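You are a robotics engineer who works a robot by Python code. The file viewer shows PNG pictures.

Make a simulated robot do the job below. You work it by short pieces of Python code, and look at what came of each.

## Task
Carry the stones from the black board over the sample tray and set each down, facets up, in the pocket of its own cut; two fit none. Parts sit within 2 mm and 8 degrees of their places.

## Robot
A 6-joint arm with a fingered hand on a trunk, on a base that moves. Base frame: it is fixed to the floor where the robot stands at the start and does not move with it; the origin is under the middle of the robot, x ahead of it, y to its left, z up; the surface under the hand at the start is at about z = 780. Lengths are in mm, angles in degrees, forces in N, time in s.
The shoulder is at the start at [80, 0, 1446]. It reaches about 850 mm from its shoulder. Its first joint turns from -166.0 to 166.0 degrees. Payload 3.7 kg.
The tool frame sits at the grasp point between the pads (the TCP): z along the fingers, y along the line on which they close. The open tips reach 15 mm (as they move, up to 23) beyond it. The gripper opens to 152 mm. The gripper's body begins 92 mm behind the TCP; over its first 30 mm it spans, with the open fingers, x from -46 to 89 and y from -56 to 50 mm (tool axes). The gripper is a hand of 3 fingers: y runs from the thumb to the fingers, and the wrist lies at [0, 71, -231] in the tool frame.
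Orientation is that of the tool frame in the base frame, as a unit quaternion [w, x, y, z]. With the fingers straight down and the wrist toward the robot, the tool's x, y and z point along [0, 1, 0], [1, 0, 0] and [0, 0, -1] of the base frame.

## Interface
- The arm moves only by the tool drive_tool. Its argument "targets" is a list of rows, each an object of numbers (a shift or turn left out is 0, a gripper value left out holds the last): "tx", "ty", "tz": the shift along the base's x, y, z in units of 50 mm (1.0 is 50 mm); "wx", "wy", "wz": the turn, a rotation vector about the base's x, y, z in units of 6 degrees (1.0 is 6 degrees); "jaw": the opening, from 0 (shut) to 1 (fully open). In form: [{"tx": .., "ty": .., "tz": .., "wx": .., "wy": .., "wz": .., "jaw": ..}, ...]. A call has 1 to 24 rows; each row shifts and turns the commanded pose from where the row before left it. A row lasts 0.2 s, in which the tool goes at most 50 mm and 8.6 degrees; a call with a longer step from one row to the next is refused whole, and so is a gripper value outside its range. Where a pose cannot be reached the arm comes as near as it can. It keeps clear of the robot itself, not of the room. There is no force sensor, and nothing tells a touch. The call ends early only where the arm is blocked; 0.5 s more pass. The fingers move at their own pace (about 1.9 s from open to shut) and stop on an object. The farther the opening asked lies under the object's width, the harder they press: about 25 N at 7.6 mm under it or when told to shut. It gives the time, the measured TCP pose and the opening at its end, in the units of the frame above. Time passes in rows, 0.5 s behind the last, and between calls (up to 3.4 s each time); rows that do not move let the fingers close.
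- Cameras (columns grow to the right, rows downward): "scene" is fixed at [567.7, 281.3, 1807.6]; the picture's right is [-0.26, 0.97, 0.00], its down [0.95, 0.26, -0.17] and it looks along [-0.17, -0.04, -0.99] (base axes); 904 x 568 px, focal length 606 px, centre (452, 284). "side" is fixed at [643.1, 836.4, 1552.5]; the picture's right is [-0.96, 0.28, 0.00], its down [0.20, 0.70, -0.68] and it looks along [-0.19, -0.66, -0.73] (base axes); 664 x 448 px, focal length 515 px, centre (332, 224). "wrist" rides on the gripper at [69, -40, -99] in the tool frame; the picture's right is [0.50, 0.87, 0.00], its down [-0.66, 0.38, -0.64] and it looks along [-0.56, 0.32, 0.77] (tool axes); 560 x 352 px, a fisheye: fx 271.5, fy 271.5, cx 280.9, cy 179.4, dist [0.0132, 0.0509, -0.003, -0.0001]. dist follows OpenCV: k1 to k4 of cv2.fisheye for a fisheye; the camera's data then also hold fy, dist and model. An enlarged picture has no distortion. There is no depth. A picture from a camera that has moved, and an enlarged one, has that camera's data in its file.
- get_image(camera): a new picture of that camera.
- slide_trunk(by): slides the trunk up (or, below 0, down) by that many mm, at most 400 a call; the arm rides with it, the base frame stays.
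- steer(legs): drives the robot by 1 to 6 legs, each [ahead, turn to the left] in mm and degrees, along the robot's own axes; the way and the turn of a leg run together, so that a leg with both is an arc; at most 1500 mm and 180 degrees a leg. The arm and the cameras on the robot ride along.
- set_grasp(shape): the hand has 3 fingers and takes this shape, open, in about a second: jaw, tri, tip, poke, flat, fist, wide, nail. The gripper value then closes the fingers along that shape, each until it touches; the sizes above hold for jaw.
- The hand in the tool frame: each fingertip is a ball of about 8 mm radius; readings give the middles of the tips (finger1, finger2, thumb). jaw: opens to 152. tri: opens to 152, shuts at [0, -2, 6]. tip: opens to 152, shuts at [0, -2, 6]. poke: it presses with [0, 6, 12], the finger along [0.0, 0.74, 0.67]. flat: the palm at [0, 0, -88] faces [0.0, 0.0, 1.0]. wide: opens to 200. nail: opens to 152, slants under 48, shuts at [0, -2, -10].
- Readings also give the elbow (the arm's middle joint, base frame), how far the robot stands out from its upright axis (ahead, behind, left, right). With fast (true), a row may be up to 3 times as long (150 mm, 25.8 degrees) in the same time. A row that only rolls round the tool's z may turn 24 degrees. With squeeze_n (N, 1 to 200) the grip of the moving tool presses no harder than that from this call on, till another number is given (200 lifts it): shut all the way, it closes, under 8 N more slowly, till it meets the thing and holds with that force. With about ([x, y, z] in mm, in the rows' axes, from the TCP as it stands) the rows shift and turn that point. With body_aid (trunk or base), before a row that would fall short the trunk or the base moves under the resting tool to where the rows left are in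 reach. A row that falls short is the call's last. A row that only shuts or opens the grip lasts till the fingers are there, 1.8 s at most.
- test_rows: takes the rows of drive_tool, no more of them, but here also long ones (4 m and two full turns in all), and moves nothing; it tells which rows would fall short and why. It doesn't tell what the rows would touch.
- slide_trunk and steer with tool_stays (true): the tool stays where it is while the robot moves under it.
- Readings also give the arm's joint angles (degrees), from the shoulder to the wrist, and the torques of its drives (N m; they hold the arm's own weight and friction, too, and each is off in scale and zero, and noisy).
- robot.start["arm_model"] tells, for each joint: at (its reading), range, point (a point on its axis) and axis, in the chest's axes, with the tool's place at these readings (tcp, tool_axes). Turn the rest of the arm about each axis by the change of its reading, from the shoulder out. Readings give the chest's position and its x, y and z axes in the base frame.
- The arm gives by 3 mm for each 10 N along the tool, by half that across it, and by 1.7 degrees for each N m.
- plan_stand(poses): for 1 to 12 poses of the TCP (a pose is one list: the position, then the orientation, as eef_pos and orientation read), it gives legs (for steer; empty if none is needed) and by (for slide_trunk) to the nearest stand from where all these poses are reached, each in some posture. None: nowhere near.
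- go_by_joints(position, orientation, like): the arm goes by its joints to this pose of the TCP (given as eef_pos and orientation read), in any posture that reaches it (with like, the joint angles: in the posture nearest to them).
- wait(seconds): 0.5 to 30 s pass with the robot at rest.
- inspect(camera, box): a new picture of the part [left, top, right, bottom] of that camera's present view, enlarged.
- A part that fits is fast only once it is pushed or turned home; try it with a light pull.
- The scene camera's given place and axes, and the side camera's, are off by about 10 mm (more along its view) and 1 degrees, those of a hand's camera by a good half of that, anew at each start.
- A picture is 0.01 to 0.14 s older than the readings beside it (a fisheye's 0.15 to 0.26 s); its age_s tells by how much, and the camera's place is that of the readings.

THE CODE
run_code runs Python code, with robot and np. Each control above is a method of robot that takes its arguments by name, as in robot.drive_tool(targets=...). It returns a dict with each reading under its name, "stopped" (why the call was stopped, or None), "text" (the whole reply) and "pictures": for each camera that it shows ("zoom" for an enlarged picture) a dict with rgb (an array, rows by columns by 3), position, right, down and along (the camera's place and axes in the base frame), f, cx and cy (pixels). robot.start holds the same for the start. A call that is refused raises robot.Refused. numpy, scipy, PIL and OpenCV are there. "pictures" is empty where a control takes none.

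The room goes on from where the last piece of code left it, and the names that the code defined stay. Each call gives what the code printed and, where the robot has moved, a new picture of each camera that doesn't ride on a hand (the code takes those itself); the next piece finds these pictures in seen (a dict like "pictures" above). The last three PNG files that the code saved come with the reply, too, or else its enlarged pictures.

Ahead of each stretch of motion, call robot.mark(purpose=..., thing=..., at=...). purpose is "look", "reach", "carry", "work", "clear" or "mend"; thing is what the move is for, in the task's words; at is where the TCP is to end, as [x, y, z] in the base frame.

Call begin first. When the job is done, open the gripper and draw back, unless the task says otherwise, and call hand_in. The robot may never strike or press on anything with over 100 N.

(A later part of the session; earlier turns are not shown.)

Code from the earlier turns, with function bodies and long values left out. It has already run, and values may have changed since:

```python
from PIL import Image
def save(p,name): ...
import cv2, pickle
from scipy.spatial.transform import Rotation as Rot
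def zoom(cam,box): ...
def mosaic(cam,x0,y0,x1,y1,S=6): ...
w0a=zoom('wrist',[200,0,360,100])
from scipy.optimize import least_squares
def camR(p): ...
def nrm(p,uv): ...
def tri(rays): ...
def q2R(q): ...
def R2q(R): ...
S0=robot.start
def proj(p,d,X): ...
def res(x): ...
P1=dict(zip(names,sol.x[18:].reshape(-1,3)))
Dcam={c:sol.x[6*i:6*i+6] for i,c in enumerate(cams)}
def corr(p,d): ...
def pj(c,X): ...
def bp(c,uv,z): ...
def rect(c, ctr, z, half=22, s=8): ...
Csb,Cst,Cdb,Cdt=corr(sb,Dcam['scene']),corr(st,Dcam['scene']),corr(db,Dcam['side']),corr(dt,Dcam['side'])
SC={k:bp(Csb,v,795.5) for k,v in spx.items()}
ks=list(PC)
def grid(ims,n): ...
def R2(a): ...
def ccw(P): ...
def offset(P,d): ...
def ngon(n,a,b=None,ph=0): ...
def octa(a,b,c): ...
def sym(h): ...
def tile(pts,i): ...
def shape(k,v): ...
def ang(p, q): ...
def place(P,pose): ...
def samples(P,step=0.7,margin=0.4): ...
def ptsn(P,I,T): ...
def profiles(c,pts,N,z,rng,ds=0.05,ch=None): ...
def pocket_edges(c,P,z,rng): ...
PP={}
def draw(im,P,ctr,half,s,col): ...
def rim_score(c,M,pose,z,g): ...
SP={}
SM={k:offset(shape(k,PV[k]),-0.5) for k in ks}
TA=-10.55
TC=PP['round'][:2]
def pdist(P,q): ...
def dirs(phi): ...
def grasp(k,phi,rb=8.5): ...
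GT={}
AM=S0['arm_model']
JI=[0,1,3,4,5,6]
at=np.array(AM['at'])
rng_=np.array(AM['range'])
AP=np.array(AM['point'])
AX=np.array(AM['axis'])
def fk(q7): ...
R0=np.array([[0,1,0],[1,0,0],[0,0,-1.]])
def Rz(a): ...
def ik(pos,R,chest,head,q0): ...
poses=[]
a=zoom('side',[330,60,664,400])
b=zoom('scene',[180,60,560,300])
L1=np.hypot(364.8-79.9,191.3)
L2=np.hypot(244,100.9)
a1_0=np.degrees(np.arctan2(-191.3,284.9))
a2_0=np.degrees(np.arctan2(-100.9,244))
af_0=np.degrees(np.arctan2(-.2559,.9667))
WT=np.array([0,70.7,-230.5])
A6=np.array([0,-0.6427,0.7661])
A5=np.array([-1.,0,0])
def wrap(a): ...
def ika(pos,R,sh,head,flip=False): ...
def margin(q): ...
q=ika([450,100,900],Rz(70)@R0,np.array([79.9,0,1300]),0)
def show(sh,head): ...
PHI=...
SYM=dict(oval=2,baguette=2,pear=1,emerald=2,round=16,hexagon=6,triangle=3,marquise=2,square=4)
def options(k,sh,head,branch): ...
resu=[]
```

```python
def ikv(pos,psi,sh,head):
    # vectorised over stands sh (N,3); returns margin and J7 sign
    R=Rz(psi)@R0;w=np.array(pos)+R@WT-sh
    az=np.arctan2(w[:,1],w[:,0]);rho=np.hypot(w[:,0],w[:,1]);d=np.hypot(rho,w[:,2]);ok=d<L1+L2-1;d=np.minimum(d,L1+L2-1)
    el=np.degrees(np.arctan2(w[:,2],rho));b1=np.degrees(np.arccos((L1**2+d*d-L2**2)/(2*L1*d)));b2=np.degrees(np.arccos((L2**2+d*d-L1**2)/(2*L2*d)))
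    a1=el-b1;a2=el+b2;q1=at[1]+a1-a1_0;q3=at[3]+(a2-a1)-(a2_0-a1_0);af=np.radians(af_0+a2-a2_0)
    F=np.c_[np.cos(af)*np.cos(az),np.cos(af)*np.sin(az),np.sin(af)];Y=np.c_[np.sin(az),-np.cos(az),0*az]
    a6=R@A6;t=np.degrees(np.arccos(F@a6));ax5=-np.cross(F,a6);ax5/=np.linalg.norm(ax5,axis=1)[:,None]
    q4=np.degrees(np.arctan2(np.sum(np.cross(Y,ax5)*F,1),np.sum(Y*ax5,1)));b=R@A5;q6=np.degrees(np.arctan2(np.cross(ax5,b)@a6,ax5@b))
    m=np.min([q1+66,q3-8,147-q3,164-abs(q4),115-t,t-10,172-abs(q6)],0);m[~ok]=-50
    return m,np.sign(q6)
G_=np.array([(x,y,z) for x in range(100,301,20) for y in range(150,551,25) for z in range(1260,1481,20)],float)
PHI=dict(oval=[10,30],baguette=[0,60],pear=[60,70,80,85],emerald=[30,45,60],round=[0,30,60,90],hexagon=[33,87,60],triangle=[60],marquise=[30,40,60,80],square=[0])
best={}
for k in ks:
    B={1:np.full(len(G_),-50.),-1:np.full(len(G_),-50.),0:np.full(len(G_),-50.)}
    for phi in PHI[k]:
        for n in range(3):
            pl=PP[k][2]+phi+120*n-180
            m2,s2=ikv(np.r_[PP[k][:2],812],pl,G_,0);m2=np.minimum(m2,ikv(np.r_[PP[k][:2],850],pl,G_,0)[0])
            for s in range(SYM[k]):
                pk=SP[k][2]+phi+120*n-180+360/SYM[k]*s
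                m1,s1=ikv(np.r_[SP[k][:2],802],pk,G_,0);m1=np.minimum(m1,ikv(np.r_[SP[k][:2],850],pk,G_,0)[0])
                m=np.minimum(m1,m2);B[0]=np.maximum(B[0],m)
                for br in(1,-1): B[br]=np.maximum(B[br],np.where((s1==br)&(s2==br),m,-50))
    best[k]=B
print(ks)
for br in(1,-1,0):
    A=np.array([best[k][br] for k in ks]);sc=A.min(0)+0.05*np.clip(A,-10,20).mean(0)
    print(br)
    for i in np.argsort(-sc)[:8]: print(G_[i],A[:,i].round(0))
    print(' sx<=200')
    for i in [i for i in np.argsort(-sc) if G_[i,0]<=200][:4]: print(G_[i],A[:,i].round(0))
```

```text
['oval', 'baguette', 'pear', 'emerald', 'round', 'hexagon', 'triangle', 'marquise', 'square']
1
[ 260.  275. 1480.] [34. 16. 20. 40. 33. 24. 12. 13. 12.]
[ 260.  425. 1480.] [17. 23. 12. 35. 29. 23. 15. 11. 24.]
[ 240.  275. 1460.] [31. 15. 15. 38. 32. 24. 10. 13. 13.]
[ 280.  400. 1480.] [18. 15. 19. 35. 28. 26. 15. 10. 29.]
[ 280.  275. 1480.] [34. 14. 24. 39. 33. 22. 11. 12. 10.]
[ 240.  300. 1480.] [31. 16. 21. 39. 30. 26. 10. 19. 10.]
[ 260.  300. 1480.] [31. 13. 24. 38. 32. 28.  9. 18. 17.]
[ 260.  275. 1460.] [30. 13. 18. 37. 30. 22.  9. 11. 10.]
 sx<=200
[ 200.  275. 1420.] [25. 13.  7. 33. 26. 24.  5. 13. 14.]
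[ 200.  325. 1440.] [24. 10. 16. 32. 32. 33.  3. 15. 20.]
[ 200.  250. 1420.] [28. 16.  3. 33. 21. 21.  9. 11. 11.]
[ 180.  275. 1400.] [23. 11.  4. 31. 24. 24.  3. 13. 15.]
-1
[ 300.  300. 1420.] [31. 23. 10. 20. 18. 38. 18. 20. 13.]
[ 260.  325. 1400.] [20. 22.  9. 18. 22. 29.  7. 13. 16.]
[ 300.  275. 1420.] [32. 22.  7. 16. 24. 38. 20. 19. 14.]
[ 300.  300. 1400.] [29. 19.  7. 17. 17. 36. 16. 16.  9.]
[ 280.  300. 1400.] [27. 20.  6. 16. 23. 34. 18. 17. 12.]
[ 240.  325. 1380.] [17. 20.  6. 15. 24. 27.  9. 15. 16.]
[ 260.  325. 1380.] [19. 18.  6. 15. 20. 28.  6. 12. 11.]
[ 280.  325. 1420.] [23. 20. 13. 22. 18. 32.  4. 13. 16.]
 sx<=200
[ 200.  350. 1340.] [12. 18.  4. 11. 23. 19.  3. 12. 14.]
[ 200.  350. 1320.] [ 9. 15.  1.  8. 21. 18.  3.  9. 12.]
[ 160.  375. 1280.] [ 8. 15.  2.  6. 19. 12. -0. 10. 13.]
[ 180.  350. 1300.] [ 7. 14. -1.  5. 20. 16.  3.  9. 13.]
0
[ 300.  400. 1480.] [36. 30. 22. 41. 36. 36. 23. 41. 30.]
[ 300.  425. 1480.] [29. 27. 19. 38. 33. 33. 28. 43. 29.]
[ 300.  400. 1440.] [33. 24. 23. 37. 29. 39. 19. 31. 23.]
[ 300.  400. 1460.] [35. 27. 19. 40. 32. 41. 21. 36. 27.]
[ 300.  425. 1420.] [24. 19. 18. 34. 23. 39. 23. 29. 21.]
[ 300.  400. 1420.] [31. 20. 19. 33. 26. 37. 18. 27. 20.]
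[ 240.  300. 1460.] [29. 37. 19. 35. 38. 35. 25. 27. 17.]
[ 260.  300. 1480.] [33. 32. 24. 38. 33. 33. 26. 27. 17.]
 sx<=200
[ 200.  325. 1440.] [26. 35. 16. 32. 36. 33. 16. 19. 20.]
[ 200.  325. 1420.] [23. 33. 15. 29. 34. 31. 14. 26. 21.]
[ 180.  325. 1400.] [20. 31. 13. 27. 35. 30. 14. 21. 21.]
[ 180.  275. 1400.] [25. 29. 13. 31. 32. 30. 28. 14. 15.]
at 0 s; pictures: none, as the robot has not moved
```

```python
sh=np.array([215,285,1440.])
for k in ks:
    print(k)
    for o in options(k,sh,10,1)[:5]: print('   m %.0f phi %d n %d s %d pick %.0f place %.0f'%o[:6],o[6].round(0),o[7].round(0))
for psi in(100,110,120):
  for z in (850,880):
    print(psi,z,[round(margin(ika([399,116,z],Rz(psi)@R0,np.array([x,y,1445.]),h))) for x,y,h in[(80,0,0),(35,72,64),(100,200,64),(170,340,64),(215,285,10)]])
poses=[[399,116,802]+R2q(Rz(110)@R0),[525,35,802]+R2q(Rz(20)@R0),[698,467,812]+R2q(Rz(100)@R0),[678,359,812]+R2q(Rz(110)@R0),[404,248,802]+R2q(Rz(130)@R0)]
print(robot.plan_stand(poses=[[float(x) for x in p] for p in poses])['text'])
```

```text
oval
   m 26 phi 10 n 1 s 1 pick -177 place -91 [ 51.   3.   0.  79.  33. -56. 124.] [  6.  11.   0.  71.  40. -81.  89.]
   m 14 phi 30 n 1 s 1 pick -157 place -71 [ 54.   7.   0.  75.  39. -69. 103.] [  6.  16.   0.  64.  38. -92.  72.]
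baguette
   m 12 phi 0 n 0 s 0 pick -120 place -101 [ 54. -10.   0.  94.  39. -94.  75.] [ -3.  12.   0.  70.  39. -69. 103.]
pear
   m 12 phi 85 n 0 s 0 pick 154 place -61 [ 52.   7.   0.  75.  15. -44. 157.] [ -9.  29.   0.  43.  40. -83.  70.]
   m 4 phi 80 n 0 s 0 pick 149 place -66 [ 51.   7.   0.  75.  10. -43. 165.] [ -9.  27.   0.  46.  40. -81.  75.]
emerald
   m 33 phi 60 n 0 s 0 pick -167 place -101 [ 42.  -2.   0.  85.  33. -58. 123.] [  8.  19.   0.  59.  41. -73.  92.]
   m 24 phi 45 n 0 s 0 pick 178 place -116 [ 39.  -4.   0.  87.  23. -49. 142.] [  7.  16.   0.  65.  39. -64. 106.]
   m 3 phi 30 n 0 s 0 pick 163 place -131 [ 36.  -5.   0.  88.   8. -44. 167.] [  5.  13.   0.  69.  33. -56. 123.]
round
   m 28 phi 90 n 0 s 3 pick 164 place -79 [ 62. -17.   0.  99.  29. -52. 132.] [  1.  31.   0.  40.  41. -77.  75.]
   m 26 phi 30 n 0 s 0 pick -166 place -139 [ 68. -12.   0.  95.  40. -73. 100.] [ -4.  15.   0.  65.  24. -46. 141.]
   m 13 phi 60 n 0 s 0 pick -136 place -109 [ 69.  -6.   0.  90.  39. -93.  76.] [ -0.  21.   0.  56.  40. -62. 104.]
hexagon
   m 25 phi 87 n 2 s 1 pick -163 place -133 [ 66.   5.   0.  77.  40. -73.  98.] [-10.  22.   0.  55.  25. -43. 141.]
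triangle
   m 6 phi 60 n 0 s 1 pick -93 place -131 [  37.   -6.    0.   90.   37. -100.   67.] [  7.  25.   0.  50.  37. -51. 116.]
marquise
   m 15 phi 40 n 0 s 0 pick -118 place -150 [ 42. -18.   0.  99.  40. -87.  81.] [ -3.  26.   0.  48.  18. -37. 152.]
   m 7 phi 60 n 0 s 0 pick -98 place -130 [ 41. -14.   0.  96.  37. -99.  67.] [  0.  29.   0.  42.  36. -45. 120.]
square
   m 15 phi 0 n 0 s 0 pick -170 place -146 [ 72.  -2.   0.  85.  40. -73. 100.] [ -9.  34.   0.  33.  21. -30. 149.]
100 850 [12, 21, 31, 42, 39]
100 880 [6, 15, 26, 39, 32]
110 850 [17, 26, 38, 30, 36]
110 880 [12, 21, 32, 27, 31]
120 850 [23, 32, 44, 16, 22]
120 880 [18, 27, 39, 14, 19]
legs: [[0.0, 51.3], [480.2, 0.0], [0.0, -51.3]]
by: -100.0
at 0 s; pictures: scene, side
```

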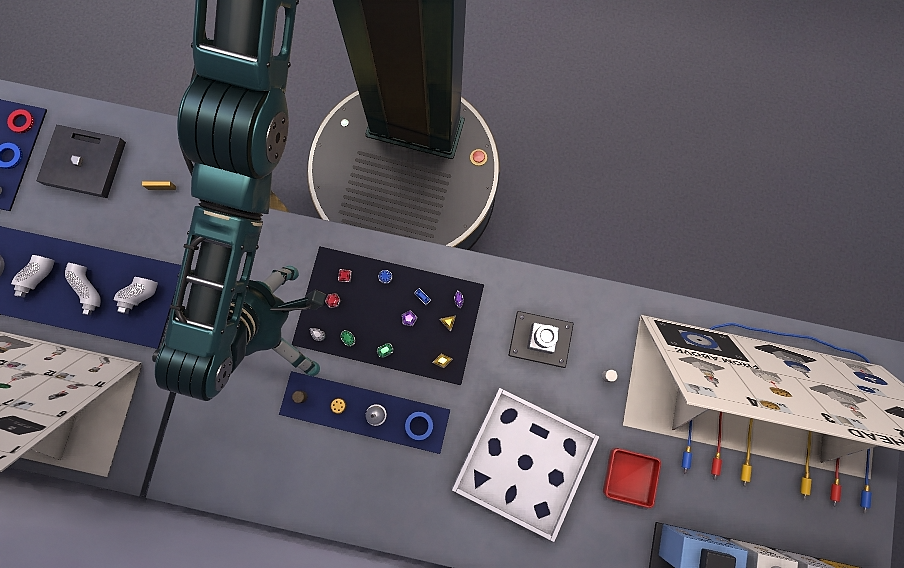

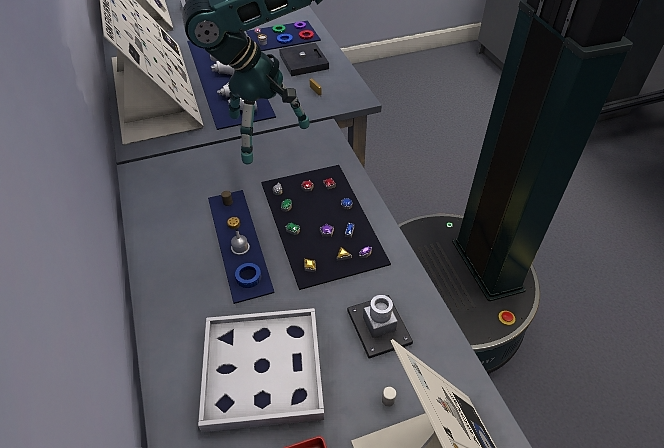

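```python
PHI=dict(oval=[10],baguette=[0,60],pear=[80,85],emerald=[45],round=[30,60,90],hexagon=[33,87],triangle=[60],marquise=[40,60,80],square=[0])
for sh in([235,250,1445],[235,270,1445],[235,290,1445],[235,270,1460],[250,270,1460],[220,270,1445]):
    print(sh,[round((options(k,np.array(sh,float),10,1) or [[-9]])[0][0]) for k in ks])
for psi in(-110,-120,-130,-140):
  for z in (850,870):
    print(psi,z,[round(margin(ika([399,116,z],Rz(psi)@R0,np.array([x,y,1445.]),h))) for x,y,h in[(80,0,0),(40,69,60),(110,190,60),(195,330,60),(235,275,10)]])
cmd=dict(p=np.array([538.,-1,923]),psi=0.,jaw=1.0)
def mkrows(path):
    # path: list of (pos,psi,jaw)
    rows=[];p=cmd['p'].copy();psi=cmd['psi']
    for q,a,j in path:
        d=(np.array(q)-p)/50;rows.append(dict(tx=float(d[0]),ty=float(d[1]),tz=float(d[2]),wz=float((a-psi)/6),jaw=float(j)));p=np.array(q,float);psi=a
    return rows
n=17;path=[]
for i in range(1,n+1):
    u=i/n;s=u*u*(3-2*u)
    path.append((cmd['p']+s*(np.array([399,116,865])-cmd['p']),-135*u,max(0.25,1-1.3*u)))
print([round(margin(ika(p,Rz(a)@R0,np.array([80,0,1445.]),0))) for p,a,j in path])
print(robot.test_rows(targets=mkrows(path))['text'])
```

```text
[235, 250, 1445] [30, 16, 9, 19, 31, 19, 10, 13, 8]
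[235, 270, 1445] [27, 13, 12, 24, 28, 22, 7, 11, 11]
[235, 290, 1445] [25, 10, 15, 28, 26, 24, 5, 14, 14]
[235, 270, 1460] [30, 15, 13, 25, 31, 23, 10, 12, 12]
[250, 270, 1460] [30, 14, 15, 27, 30, 21, 9, 11, 10]
[220, 270, 1445] [28, 14, 10, 22, 30, 23, 8, 12, 12]
-110 850 [41, 35, 18, 1, -1]
-110 870 [38, 31, 15, -3, -4]
-120 850 [47, 41, 24, 6, 4]
-120 870 [44, 37, 21, 2, 1]
-130 850 [35, 47, 31, 11, 9]
-130 870 [33, 43, 27, 8, 6]
-140 850 [22, 38, 37, 17, 15]
-140 870 [21, 36, 34, 13, 12]
[-2, -3, -5, -5, -4, -2, 0, 4, 9, 14, 19, 25, 31, 38, 43, 37, 28]
would fall short: row 2, 3, 4, 5, 6, 7 (row 2: joint 5 at its end (1 is at the shoulder); short by 4.0 mm and 4.0 degrees; another posture of the arm reaches the last pose; with body_aid the robot looks for a place from which the rows are in reach)
fingertips at the last pose, as now bent (base frame): [[421.0, 34.0, 859.0], [318.0, 138.0, 859.0], [459.0, 175.0, 859.0]]
at 0 s; pictures: scene, side
```

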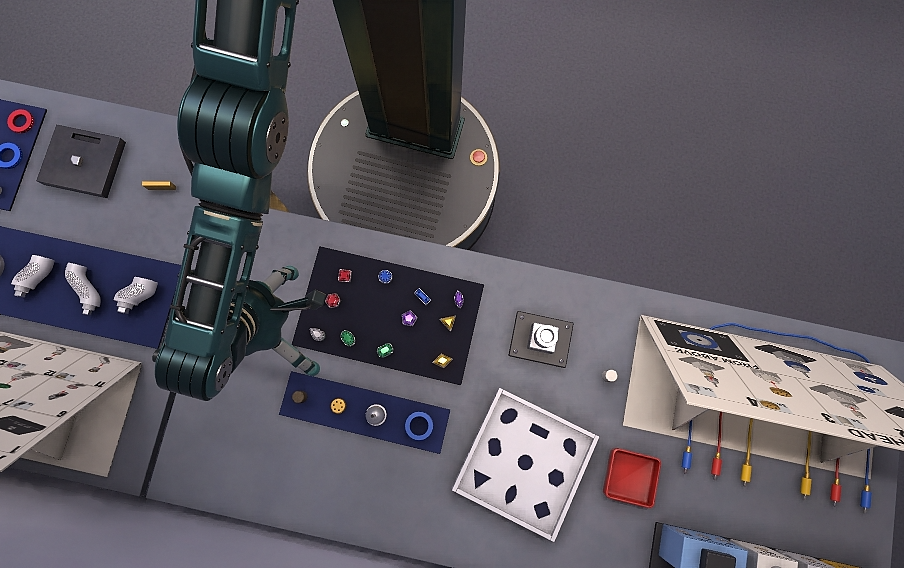

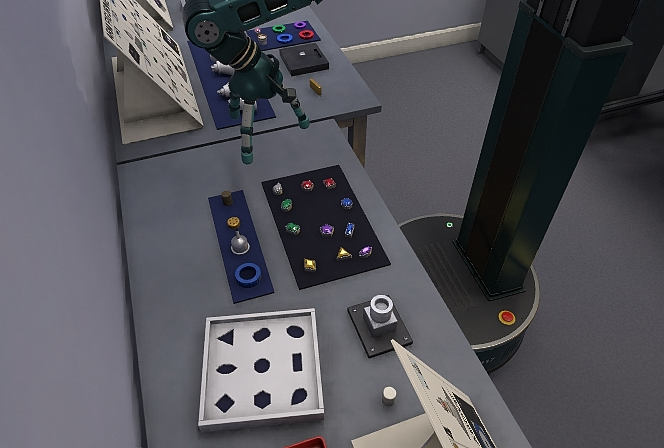

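```python
def ss(u): u=np.clip(u,0,1);return u*u*(3-2*u)
n=18;path=[];p0=cmd['p'].copy();p1=np.array([399.2,116,862])
for i in range(1,n+1):
    u=i/n;s=ss((u-0.17)/0.83);sz=1-(1-u)**2.5
    path.append((np.r_[p0[:2]+s*(p1-p0)[:2],p0[2]+sz*(p1-p0)[2]],-140*(i-0.5*(i==n)-0.5)/(n-1),max(0.25,1-1.3*u)))
print([round(margin(ika(p,Rz(a)@R0,np.array([80,0,1445.]),0))) for p,a,j in path],[round(a,1) for p,a,j in path])
t=robot.test_rows(targets=mkrows(path));print(t['text'])
```

```text
[-99, -99, -99, -99, 10, 8, 8, 9, 12, 16, 21, 26, 32, 38, 44, 38, 27, 21] [-4.1, -12.4, -20.6, -28.8, -37.1, -45.3, -53.5, -61.8, -70.0, -78.2, -86.5, -94.7, -102.9, -111.2, -119.4, -127.6, -135.9, -140.0]
would fall short: row 2 (row 2: the arm is stretched; short by 6.0 mm and 6.0 degrees; another posture of the arm reaches the last pose; with body_aid the robot looks for a place from which the rows are in reach)
fingertips at the last pose, as now bent (base frame): [[414.0, 33.0, 856.0], [320.0, 145.0, 856.0], [464.0, 170.0, 856.0]]
at 0 s; pictures: scene, side
```

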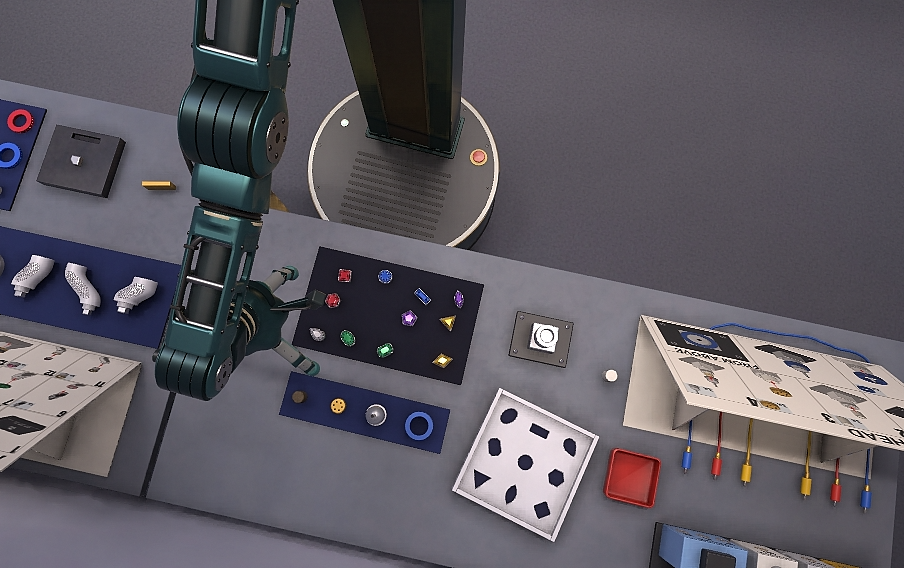

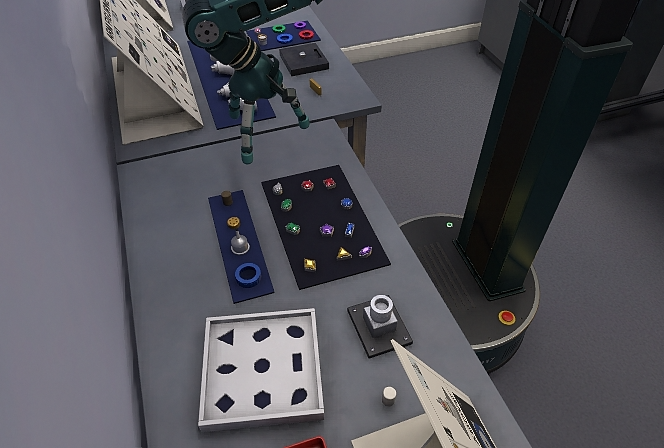

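```python
bestp=None
for e1 in(1.0,1.2,1.4,1.6):
  for e2 in(1.5,2,2.5,3):
    path=[]
    for i in range(1,n+1):
        u=i/n;s=(1-(1-u**e1)**1.4);sz=1-(1-u)**e2
        path.append((np.r_[p0[:2]+s*(p1-p0)[:2],p0[2]+sz*(p1-p0)[2]],-140*(i-0.5*(i==n)-0.5)/(n-1),max(0.25,1-1.3*u)))
    qs=[ika(p,Rz(a)@R0,np.array([80,0,1445.]),0) for p,a,j in path]
    if any(q is None for q in qs): continue
    m=[min(115+q[5],(q[3]-21)) for q in qs]
    sc=sum(min(x,4) for x in m)
    if bestp is None or sc>bestp[0]: bestp=(sc,e1,e2,path,np.round(m,1))
print(bestp[1:3],bestp[4]);path=bestp[3]
LOG=[]
def run(path,**kw):
    r=robot.drive_tool(targets=mkrows(path),**kw)
    cmd['p']=np.array(path[-1][0],float);cmd['psi']=path[-1][1];cmd['jaw']=path[-1][2]
    R=q2R(r['orientation']);e=np.degrees(Rot.from_matrix(R@(Rz(cmd['psi'])@R0).T).as_rotvec())
    LOG.append((dict(cmd),r));global last;last=r
    print('t',r['t'],'stopped',r['stopped'],'pos',r['eef_pos'],'dpos',np.array(r['eef_pos'])-cmd['p'],'drot',e,'grip',r['grip_width'],'tips',r['fingertips'],'chest',r['chest position'])
    return r
t=robot.test_rows(targets=mkrows(path));print(t['text'])
if 'would fall short' not in t['text']:
    robot.mark(purpose='reach',thing='round stone',at=[399,116,862])
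    r=run(path);print(r['text'])
```

```text
(1.6, 2.5) [ 0.1  2.   2.2  1.6  1.8  3.   5.1  7.9 11.6 15.8 20.6 25.9 31.5 37.3 43.1 48.6 53.3 55.3]
every row is in reach
fingertips at the last pose, as now bent (base frame): [[414.0, 33.0, 856.0], [320.0, 145.0, 856.0], [464.0, 170.0, 856.0]]
t 4.0 stopped None pos [398.4, 116.6, 861.4] dpos [-0.8  0.6 -0.6] drot [0.15 0.31 0.2 ] grip 38.4 tips [[24.0, 13.9, 6.5], [-24.4, 13.3, 5.6], [0.5, -27.1, 5.2]] chest [-0.9, 0.2, 1444.9]
t: 4.0
eef_pos: [398.4, 116.6, 861.4]
orientation: [0.0, 0.907, -0.421, -0.003]
grip_width: 38.4
shape: jaw
fingertips: [[24.0, 13.9, 6.5], [-24.4, 13.3, 5.6], [0.5, -27.1, 5.2]]
joint angles: [-14.7, -4.0, 0.0, 99.3, 18.8, -59.7, 150.5]
joint torques: [-0.76, 5.33, -1.38, 5.49, 0.15, 0.82, 0.08]
elbow: [91.9, 4.5, 1101.9]
joints allow a turn about the tool's z of: [10.0, -100.0]
trunk travel left (down, up): [-806.0, 34.0]
robot x, y, heading: [-2.9, -2.9, 0.2]
stands out: [505.0, 268.0, 304.0, 304.0]
chest position: [-0.9, 0.2, 1444.9]
chest axes: [[1.0, 0.0, 0.0001], [0.0, 1.0, -0.0001], [-0.0001, 0.0001, 1.0]]
at 4 s; pictures: scene, side
```

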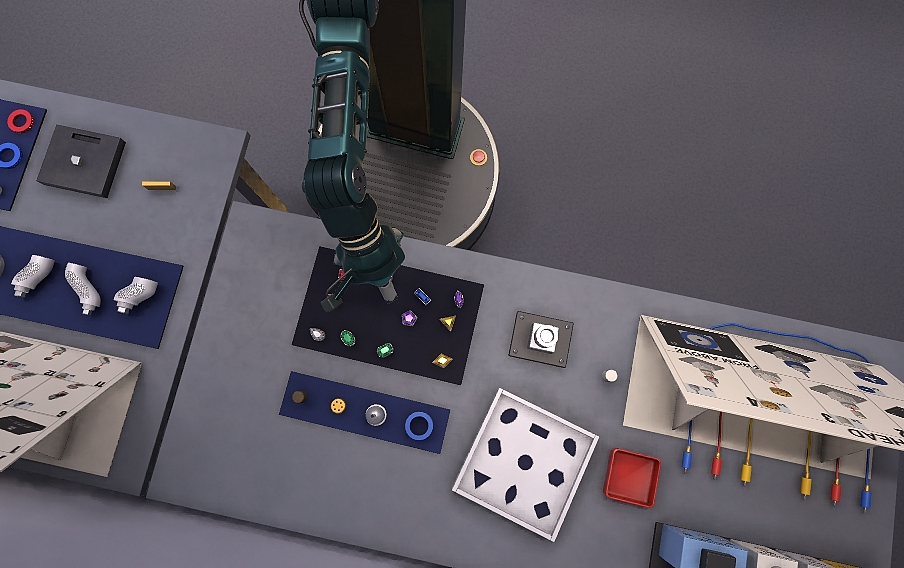

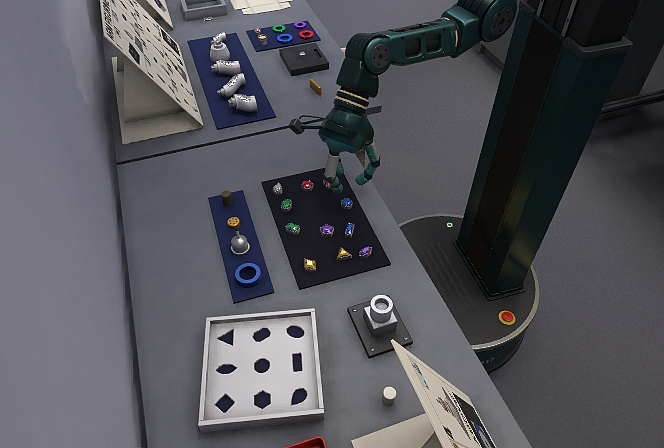

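```python
def fpj(w,X):
    v=(np.asarray(X,float)-w['position'])@camR(w);r=np.hypot(v[0],v[1]);th=np.arctan2(r,v[2]);k=w['dist']
    td=th*(1+k[0]*th**2+k[1]*th**4+k[2]*th**6+k[3]*th**8);return np.array([w['cx']+w['f']*td*v[0]/r,w['cy']+w['fy']*td*v[1]/r])
def wimg(): return robot.get_image(camera='wrist')['pictures']['wrist']
def wzoom(w,X,size=110):
    u=fpj(w,X);x0=np.clip(u[0]-size/2,0,560-size);y0=np.clip(u[1]-size/2,0,352-size)
    return zoom('wrist',[x0,y0,x0+size,y0+size])
w1=wimg();r1=last
print({k:v for k,v in w1.items() if k!='rgb'})
R=q2R(r1['orientation']);print(R.T@(w1['position']-r1['eef_pos']),R.T@camR(w1))
R=q2R(S0['orientation']);print(R.T@(w0a['position']-S0['eef_pos']),R.T@camR(w0a))
Image.fromarray(cv2.resize(w1['rgb'],None,fx=2,fy=2,interpolation=cv2.INTER_CUBIC)).save('a.png')
w1t=wzoom(w1,np.array(r1['eef_pos'])-[0,0,8],190);save(w1t,'b.png')
d1=zoom('side',[300,130,410.67,204.67]);save(d1,'c.png')
```

```text
{'position': array([475.2,  89.9, 960.5]), 'right': array([-0.34, -0.94, -0.  ]), 'down': array([-0.72,  0.26,  0.65]), 'along': array([-0.61,  0.22, -0.76]), 'f': 271.5, 'cx': 280.9, 'cy': 179.4, 'fy': 271.5, 'dist': array([ 0.01,  0.05, -0.  , -0.  ]), 'model': 'fisheye', 'age_s': 0.234}
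[ 69.42 -41.17 -99.58] [[ 0.5  -0.66 -0.56]
 [ 0.87  0.38  0.32]
 [ 0.   -0.64  0.77]]
[ 69.24 -40.06 -97.16] [[ 0.5  -0.66 -0.56]
 [ 0.87  0.38  0.32]
 [ 0.   -0.64  0.77]]
at 4 s; pictures: a.png, b.png, c.png
```

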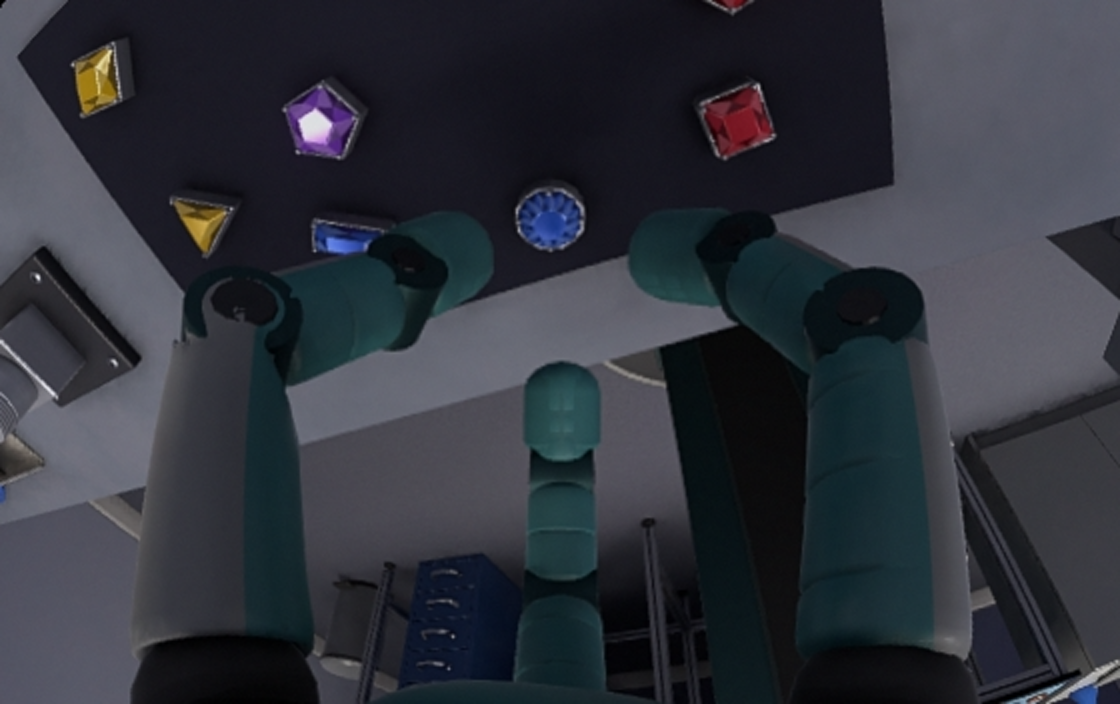

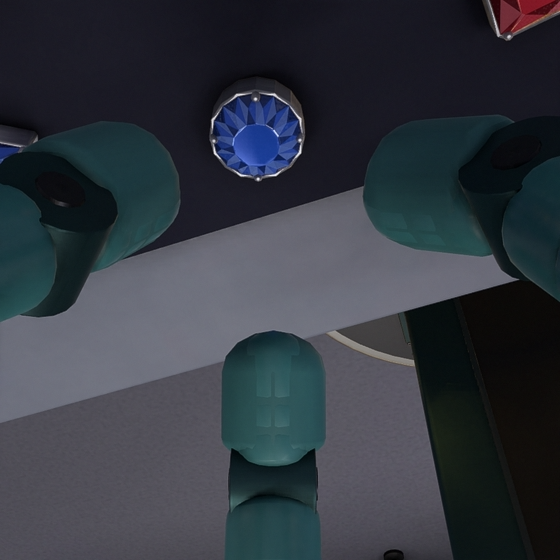

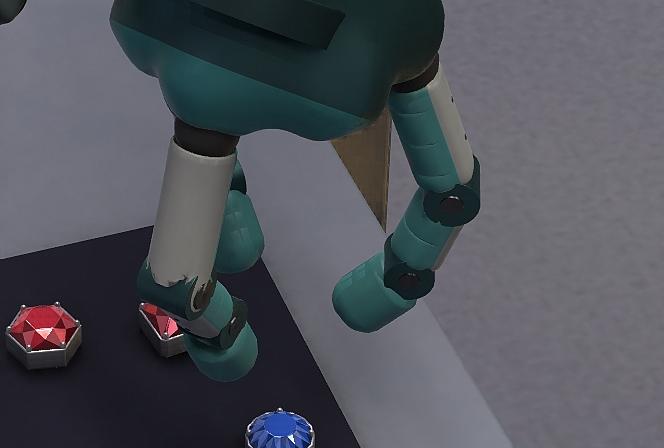

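```python
Cd1=corr(d1,Dcam['side'])
tcp=np.array([399,116.3,861.5]);Rt=q2R(r1['orientation'])
fd=Rt@np.array([-0.866,0.5,0]);nn=np.cross(fd,[0,0,1]);nn*=np.sign(nn@(Cd1['o']-tcp))
def ray(c,uv): d=c['R']@np.r_[(np.array(uv)+.5-[c['cx'],c['cy']])/c['f'],1];return d/np.linalg.norm(d)
for nm,uv,off in[('j2',(452,204),9.5),('j3',(408,281),8.5),('tipc',(361,303),0),('end',(340,318),0)]:
    d=ray(Cd1,uv);t=((tcp+nn*off-Cd1['o'])@nn)/(d@nn);X=Cd1['o']+t*d-tcp;print(nm,'r %.1f z %.1f'%(X@fd,X[2]))
print(pj(Cd1,tcp+Rt@np.array(r1['fingertips'][1])),pj(Cd1,tcp+Rt@np.array(r1['fingertips'][0])),pj(Cd1,tcp+Rt@np.array(r1['fingertips'][2])))
W1={k:wzoom(w1,np.r_[SP[k][:2],793],94) for k in('round','square','triangle','baguette')}
W1['B1']=wzoom(w1,P1['B1'],94);W1['B3']=wzoom(w1,P1['B3'],94);W1['pent']=wzoom(w1,SC['pentagon'],94);W1['rhomb']=wzoom(w1,SC['rhombus'],94)
Image.fromarray(grid([W1[k]['rgb'] for k in('round','square','triangle','pent','B1','B3')],3)).save('a.png')
print({k:(p['f'],p['rgb'].shape) for k,p in W1.items()})
```

```text
j2 r 51.7 z 46.9
j3 r 39.5 z 13.4
tipc r 24.9 z -4.6
end r 18.3 z -11.5
[369.78 306.7 ] [245.33 253.68] [237.48 348.93]
{'round': (1483.2, (560, 560, 3)), 'square': (1146.6, (560, 560, 3)), 'triangle': (986.1, (560, 560, 3)), 'baguette': (1318.3, (560, 560, 3)), 'B1': (930.9, (560, 560, 3)), 'B3': (317.3, (560, 560, 3)), 'pent': (1129.7, (560, 560, 3)), 'rhomb': (620.3, (560, 560, 3))}
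at 4 s; pictures: a.png
```

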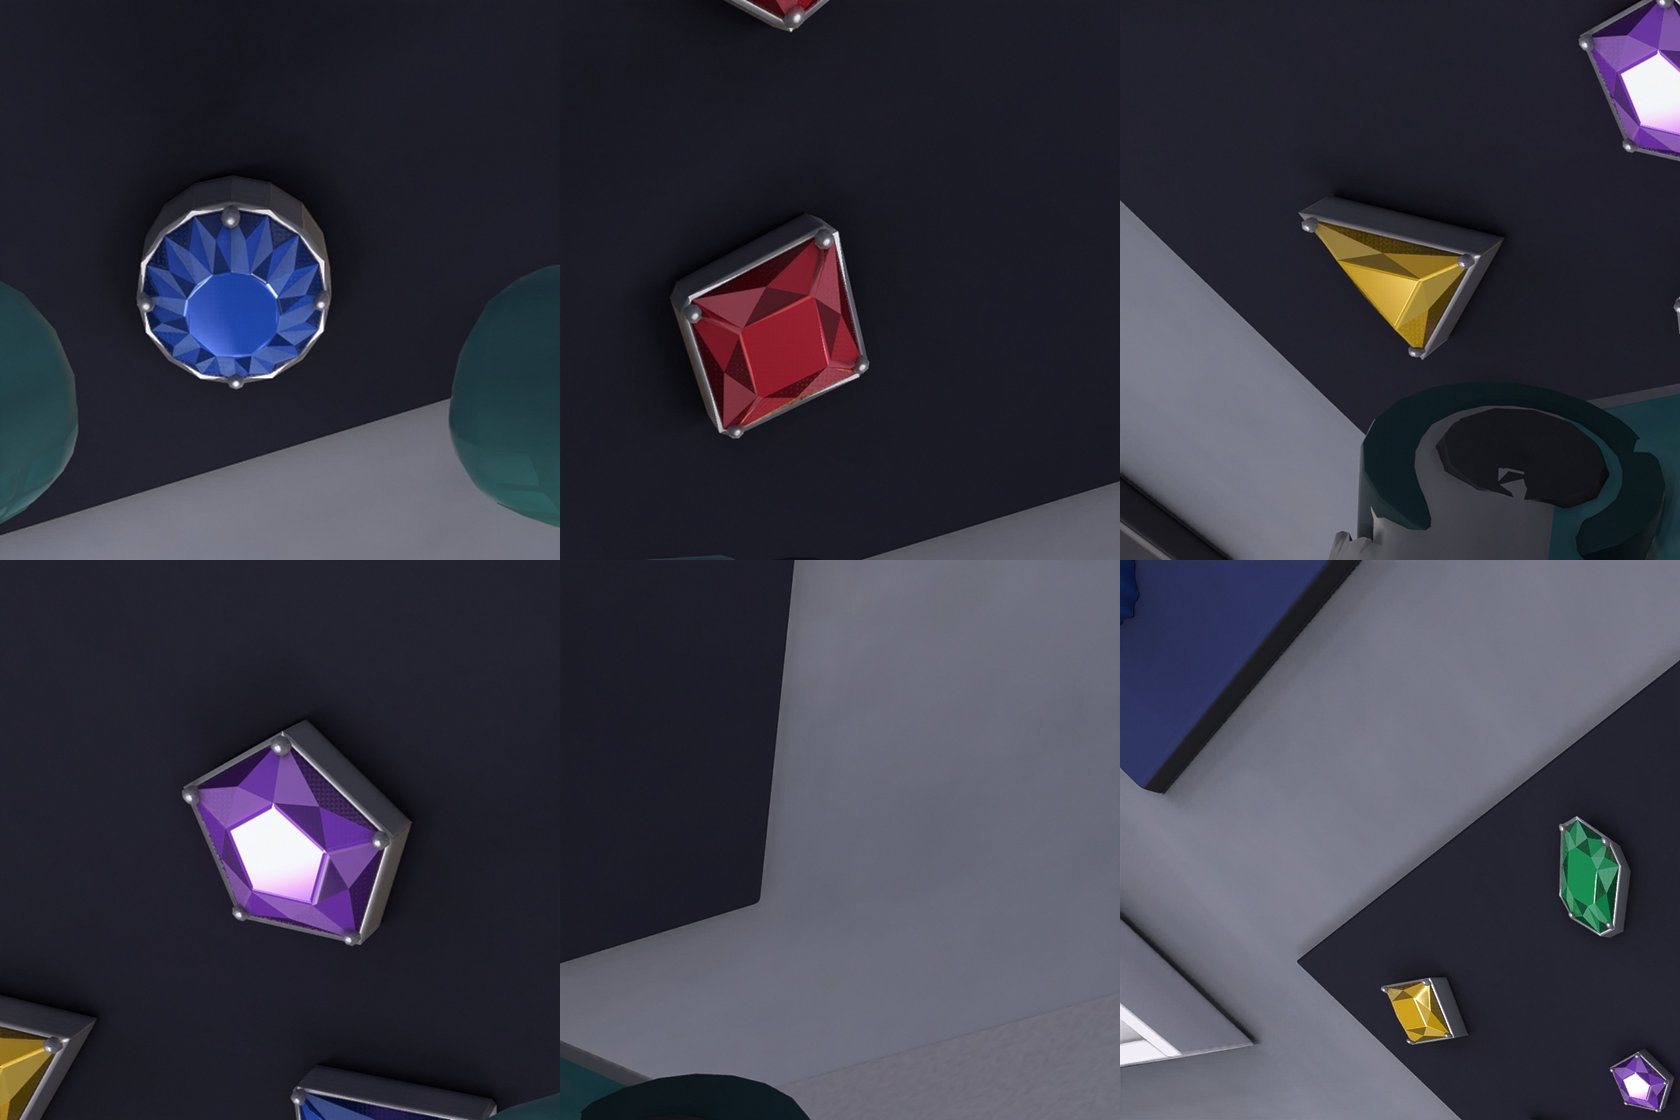

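```python
def rimclear(k,g,phi,rc=9.,al=42,h=1.,op=1.5):
    D=dirs(phi+PP[k][2]-TA);Bt=(place(g['B'],PP[k])-TC)@R2(TA);m=1e9
    for b,d in zip(Bt,D):
        for n in([1,0],[0,1],[-1,0],[0,-1]):
            c=d@n;ext=(h*np.tan(np.radians(al))+op)*c+np.sqrt((rc/np.cos(np.radians(al)))**2*c*c+rc*rc*(1-c*c))
            m=min(m,82.8-b@n-ext)
    return m
for k in ks:
    if k=='round': continue
    print(k,' '.join('%d:(%.1f f%.0f d%.0f ψ%.0f)'%(phi,rimclear(k,GT[k,phi],phi),GT[k,phi]['fr'],GT[k,phi]['dev'],(PP[k][2]+phi-180+160)%120-160) for phi in range(0,120,5) if rimclear(k,GT[k,phi],phi)>-2.5 and GT[k,phi]['fr']<30))
```

```text
oval 0:(-1.3 f0 d17 ψ-101) 5:(0.2 f9 d17 ψ-96) 10:(1.7 f1 d15 ψ-91) 15:(1.1 f6 d20 ψ-86) 20:(-0.0 f5 d23 ψ-81) 25:(-1.0 f2 d18 ψ-76) 30:(-2.0 f0 d13 ψ-71)
baguette 0:(-0.7 f0 d30 ψ-101) 5:(-0.3 f12 d35 ψ-96) 10:(0.1 f22 d40 ψ-91) 30:(2.3 f26 d39 ψ-71) 50:(0.0 f22 d40 ψ-51) 55:(-0.3 f12 d35 ψ-46) 60:(-0.7 f0 d30 ψ-41) 65:(-1.0 f12 d35 ψ-156) 70:(-1.2 f22 d40 ψ-151) 90:(-1.7 f26 d39 ψ-131) 110:(-1.2 f22 d40 ψ-111) 115:(-1.0 f12 d35 ψ-106)
pear 70:(-1.6 f6 d14 ψ-76) 75:(-0.5 f5 d19 ψ-71) 80:(0.5 f6 d24 ψ-66) 85:(1.5 f7 d19 ψ-61) 90:(2.6 f14 d21 ψ-56) 95:(1.4 f20 d26 ψ-51) 100:(0.4 f19 d31 ψ-46) 105:(-0.2 f25 d36 ψ-41) 110:(-1.0 f14 d25 ψ-156) 115:(-2.1 f11 d21 ψ-151)
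emerald 25:(-2.1 f9 d20 ψ-136) 30:(-1.2 f0 d15 ψ-131) 35:(-0.3 f9 d20 ψ-126) 40:(0.7 f8 d12 ψ-121) 45:(1.9 f1 d15 ψ-116) 50:(3.1 f3 d20 ψ-111) 55:(4.5 f0 d25 ψ-106) 60:(5.8 f0 d28 ψ-101) 65:(3.1 f0 d25 ψ-96) 70:(0.5 f3 d20 ψ-91) 75:(-1.8 f1 d15 ψ-86)
hexagon 35:(-1.9 f9 d5 ψ-65) 40:(-0.7 f17 d10 ψ-60) 45:(0.7 f25 d15 ψ-55) 50:(2.1 f26 d16 ψ-50) 55:(3.7 f13 d8 ψ-45) 60:(5.7 f0 d0 ψ-40) 65:(3.7 f13 d8 ψ-155) 70:(2.0 f26 d16 ψ-150) 75:(0.6 f25 d15 ψ-145) 80:(-0.7 f17 d10 ψ-140) 85:(-2.0 f9 d5 ψ-135)
triangle 50:(-2.4 f20 d10 ψ-141) 55:(-1.4 f10 d5 ψ-136) 60:(-0.4 f0 d0 ψ-131) 65:(0.7 f10 d5 ψ-126) 70:(1.8 f20 d10 ψ-121) 75:(3.0 f28 d15 ψ-116)
marquise 30:(-1.7 f7 d25 ψ-40) 35:(0.8 f15 d31 ψ-155) 40:(3.4 f14 d27 ψ-150) 45:(6.1 f22 d32 ψ-145) 50:(8.6 f11 d22 ψ-140) 55:(11.0 f0 d27 ψ-135) 60:(13.0 f0 d30 ψ-130) 65:(10.9 f0 d27 ψ-125) 70:(8.5 f11 d22 ψ-120) 75:(6.0 f22 d32 ψ-115) 80:(3.4 f14 d27 ψ-110) 85:(0.7 f15 d31 ψ-105) 90:(-1.8 f7 d25 ψ-100)
square 0:(2.0 f0 d5 ψ-146) 5:(0.2 f5 d13 ψ-141) 10:(-1.7 f8 d20 ψ-136) 110:(-1.8 f8 d20 ψ-156) 115:(0.1 f5 d13 ψ-151)
at 4 s; pictures: none, as the robot has not moved
```

```python
Cs=corr(seen['scene'],Dcam['scene']);Cd=corr(seen['side'],Dcam['side'])
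print(tri([(Cs['o'],ray(Cs,(683,395))),(Cd['o'],ray(Cd,(392,341)))]))
print('stand foot',bp(Cs,(642,316),782),bp(Cs,(624,426),782))
print('edge',bp(Cs,(233,202),782),bp(Cs,(450,247),782),bp(Cs,(700,298),782))
print('eyepiece',tri([(Cs['o'],ray(Cs,(545,335))),(Cd['o'],ray(Cd,(382,304)))]))
print('funnel',tri([(Cs['o'],ray(Cs,(371,417))),(Cd['o'],ray(Cd,(236,229)))]))
print('knob',tri([(Cs['o'],ray(Cs,(611,376))),(Cd['o'],ray(Cd,(389,392)))]))
for x,y,h in[(80,0,0),(42,68,58.6),(120,196,58.6),(198,324,58.6),(225,296,30),(235,270,10)]:
    print(ika(cmd['p'],Rz(cmd['psi'])@R0,np.array([x,y,1445.]),h))
```

```text
(array([ 487.31,  562.52, 1031.93]), [np.float64(3.0371725447809204), np.float64(3.0371725447809883)])
stand foot [346.08 560.16 782.  ] [534.68 570.17 782.  ]
edge [ 340.6 -184.3  782. ] [316.74 209.24 782.  ] [288.53 650.42 782.  ]
eyepiece (array([430.12, 399.26, 845.22]), [np.float64(1.0529706125264993), np.float64(1.0529706125265326)])
funnel (array([627.88, 166.59, 838.45]), [np.float64(1.191055151576466), np.float64(1.191055151576515)])
knob (array([461.98, 524.89, 808.13]), [np.float64(0.7316317634040151), np.float64(0.7316317634040839)])
[-14.91  -4.12   0.    99.7   18.41 -59.68 150.73]
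[ 58.12   0.71   0.    94.41  26.86 -64.82 135.55]
[ 87.74  -6.9    0.   102.5   37.43 -81.2  109.77]
[ 118.48   -0.98    0.     96.32   40.08 -100.44   85.86]
[  91.97   -7.27    0.    102.86   39.99 -101.96   84.4 ]
[  71.11  -11.88    0.    107.08   39.99 -101.12   84.81]
at 4 s; pictures: none, as the robot has not moved
```

```python
robot.mark(purpose='reach',thing='round stone',at=[399,116,862])
r=robot.steer(legs=[[0,58.5],[301,0],[0,-46]],tool_stays=True);print(r['text']);last=r
```

```text
t: 25.7
eef_pos: [402.2, 117.1, 862.1]
orientation: [0.001, 0.907, -0.421, 0.0]
grip_width: 38.1
shape: jaw
fingertips: [[24.0, 13.9, 6.5], [-24.4, 13.3, 5.6], [0.5, -27.1, 5.2]]
joint angles: [73.7, -11.1, 0.0, 106.2, 40.0, -100.9, 85.0]
joint torques: [-0.83, 3.91, -1.44, 4.27, 0.47, 0.31, 0.08]
elbow: [217.8, 302.5, 1101.6]
trunk travel left (down, up): [-806.0, 34.0]
robot x, y, heading: [153.6, 255.3, 12.9]
stands out: [303.0, 268.0, 304.0, 304.0]
chest position: [154.9, 255.5, 1444.9]
chest axes: [[0.9742, 0.2257, 0.0], [-0.2257, 0.9742, 0.0001], [0.0, -0.0001, 1.0]]
at 26 s; pictures: scene, side
```

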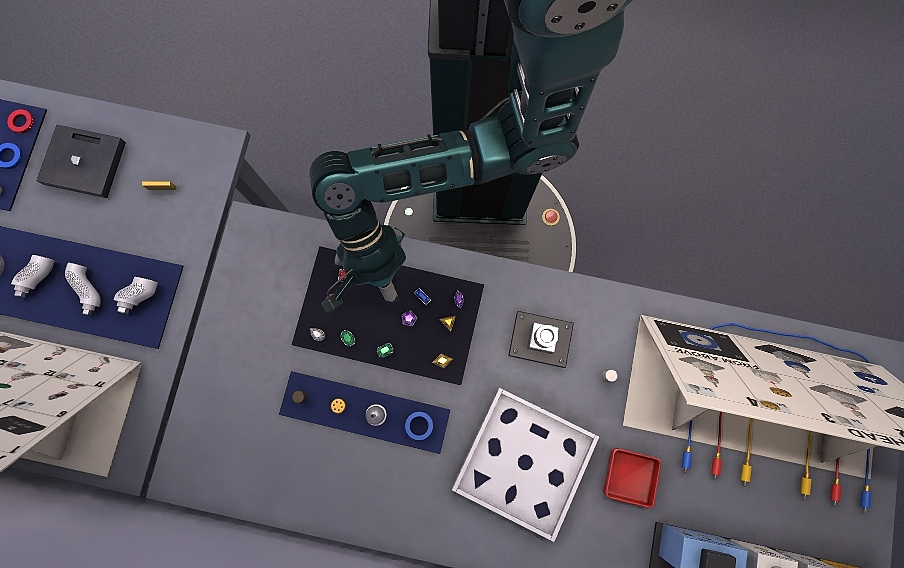

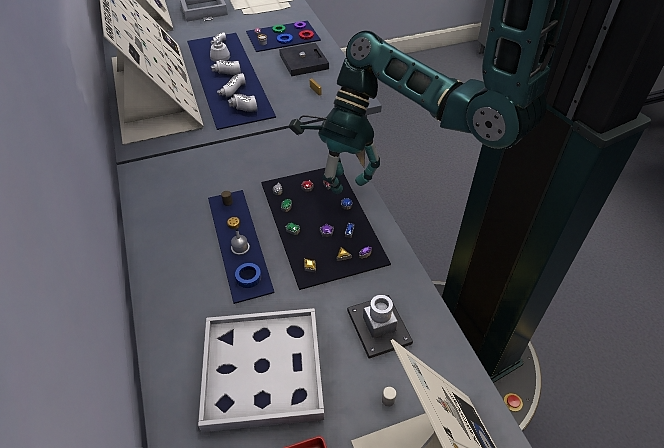

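```python
SH_=np.array(last['chest position'])+80*np.array(last['chest axes'][0]);HEAD=13.05
w2=wimg();r2=last
W2={k:wzoom(w2,np.r_[SP[k][:2],793],94) for k in('round','square','triangle','baguette','hexagon','emerald','oval','pear')}
W2['pent']=wzoom(w2,SC['pentagon'],94);W2['B1']=wzoom(w2,P1['B1'],94);W2['B3']=wzoom(w2,P1['B3'],94)
w2t=wzoom(w2,np.array(r2['eef_pos'])-[0,0,8],150)
def withpose(p,o,R): return dict(R=R,o=np.array(o,float),f=p['f'],cx=p['cx'],cy=p['cy'],rgb=p['rgb'])
ims=[]
for k in('round','square','triangle','hexagon','emerald','oval'):
    c=withpose(W2[k],w2['position'],camR(w2));ims.append(draw(rect(c,SP[k],794.8,25,8),place(SM[k],SP[k]),SP[k],25,8,(0,255,255)))
Image.fromarray(grid(ims,3)).save('a.png')
```

```text
at 26 s; pictures: a.png
```

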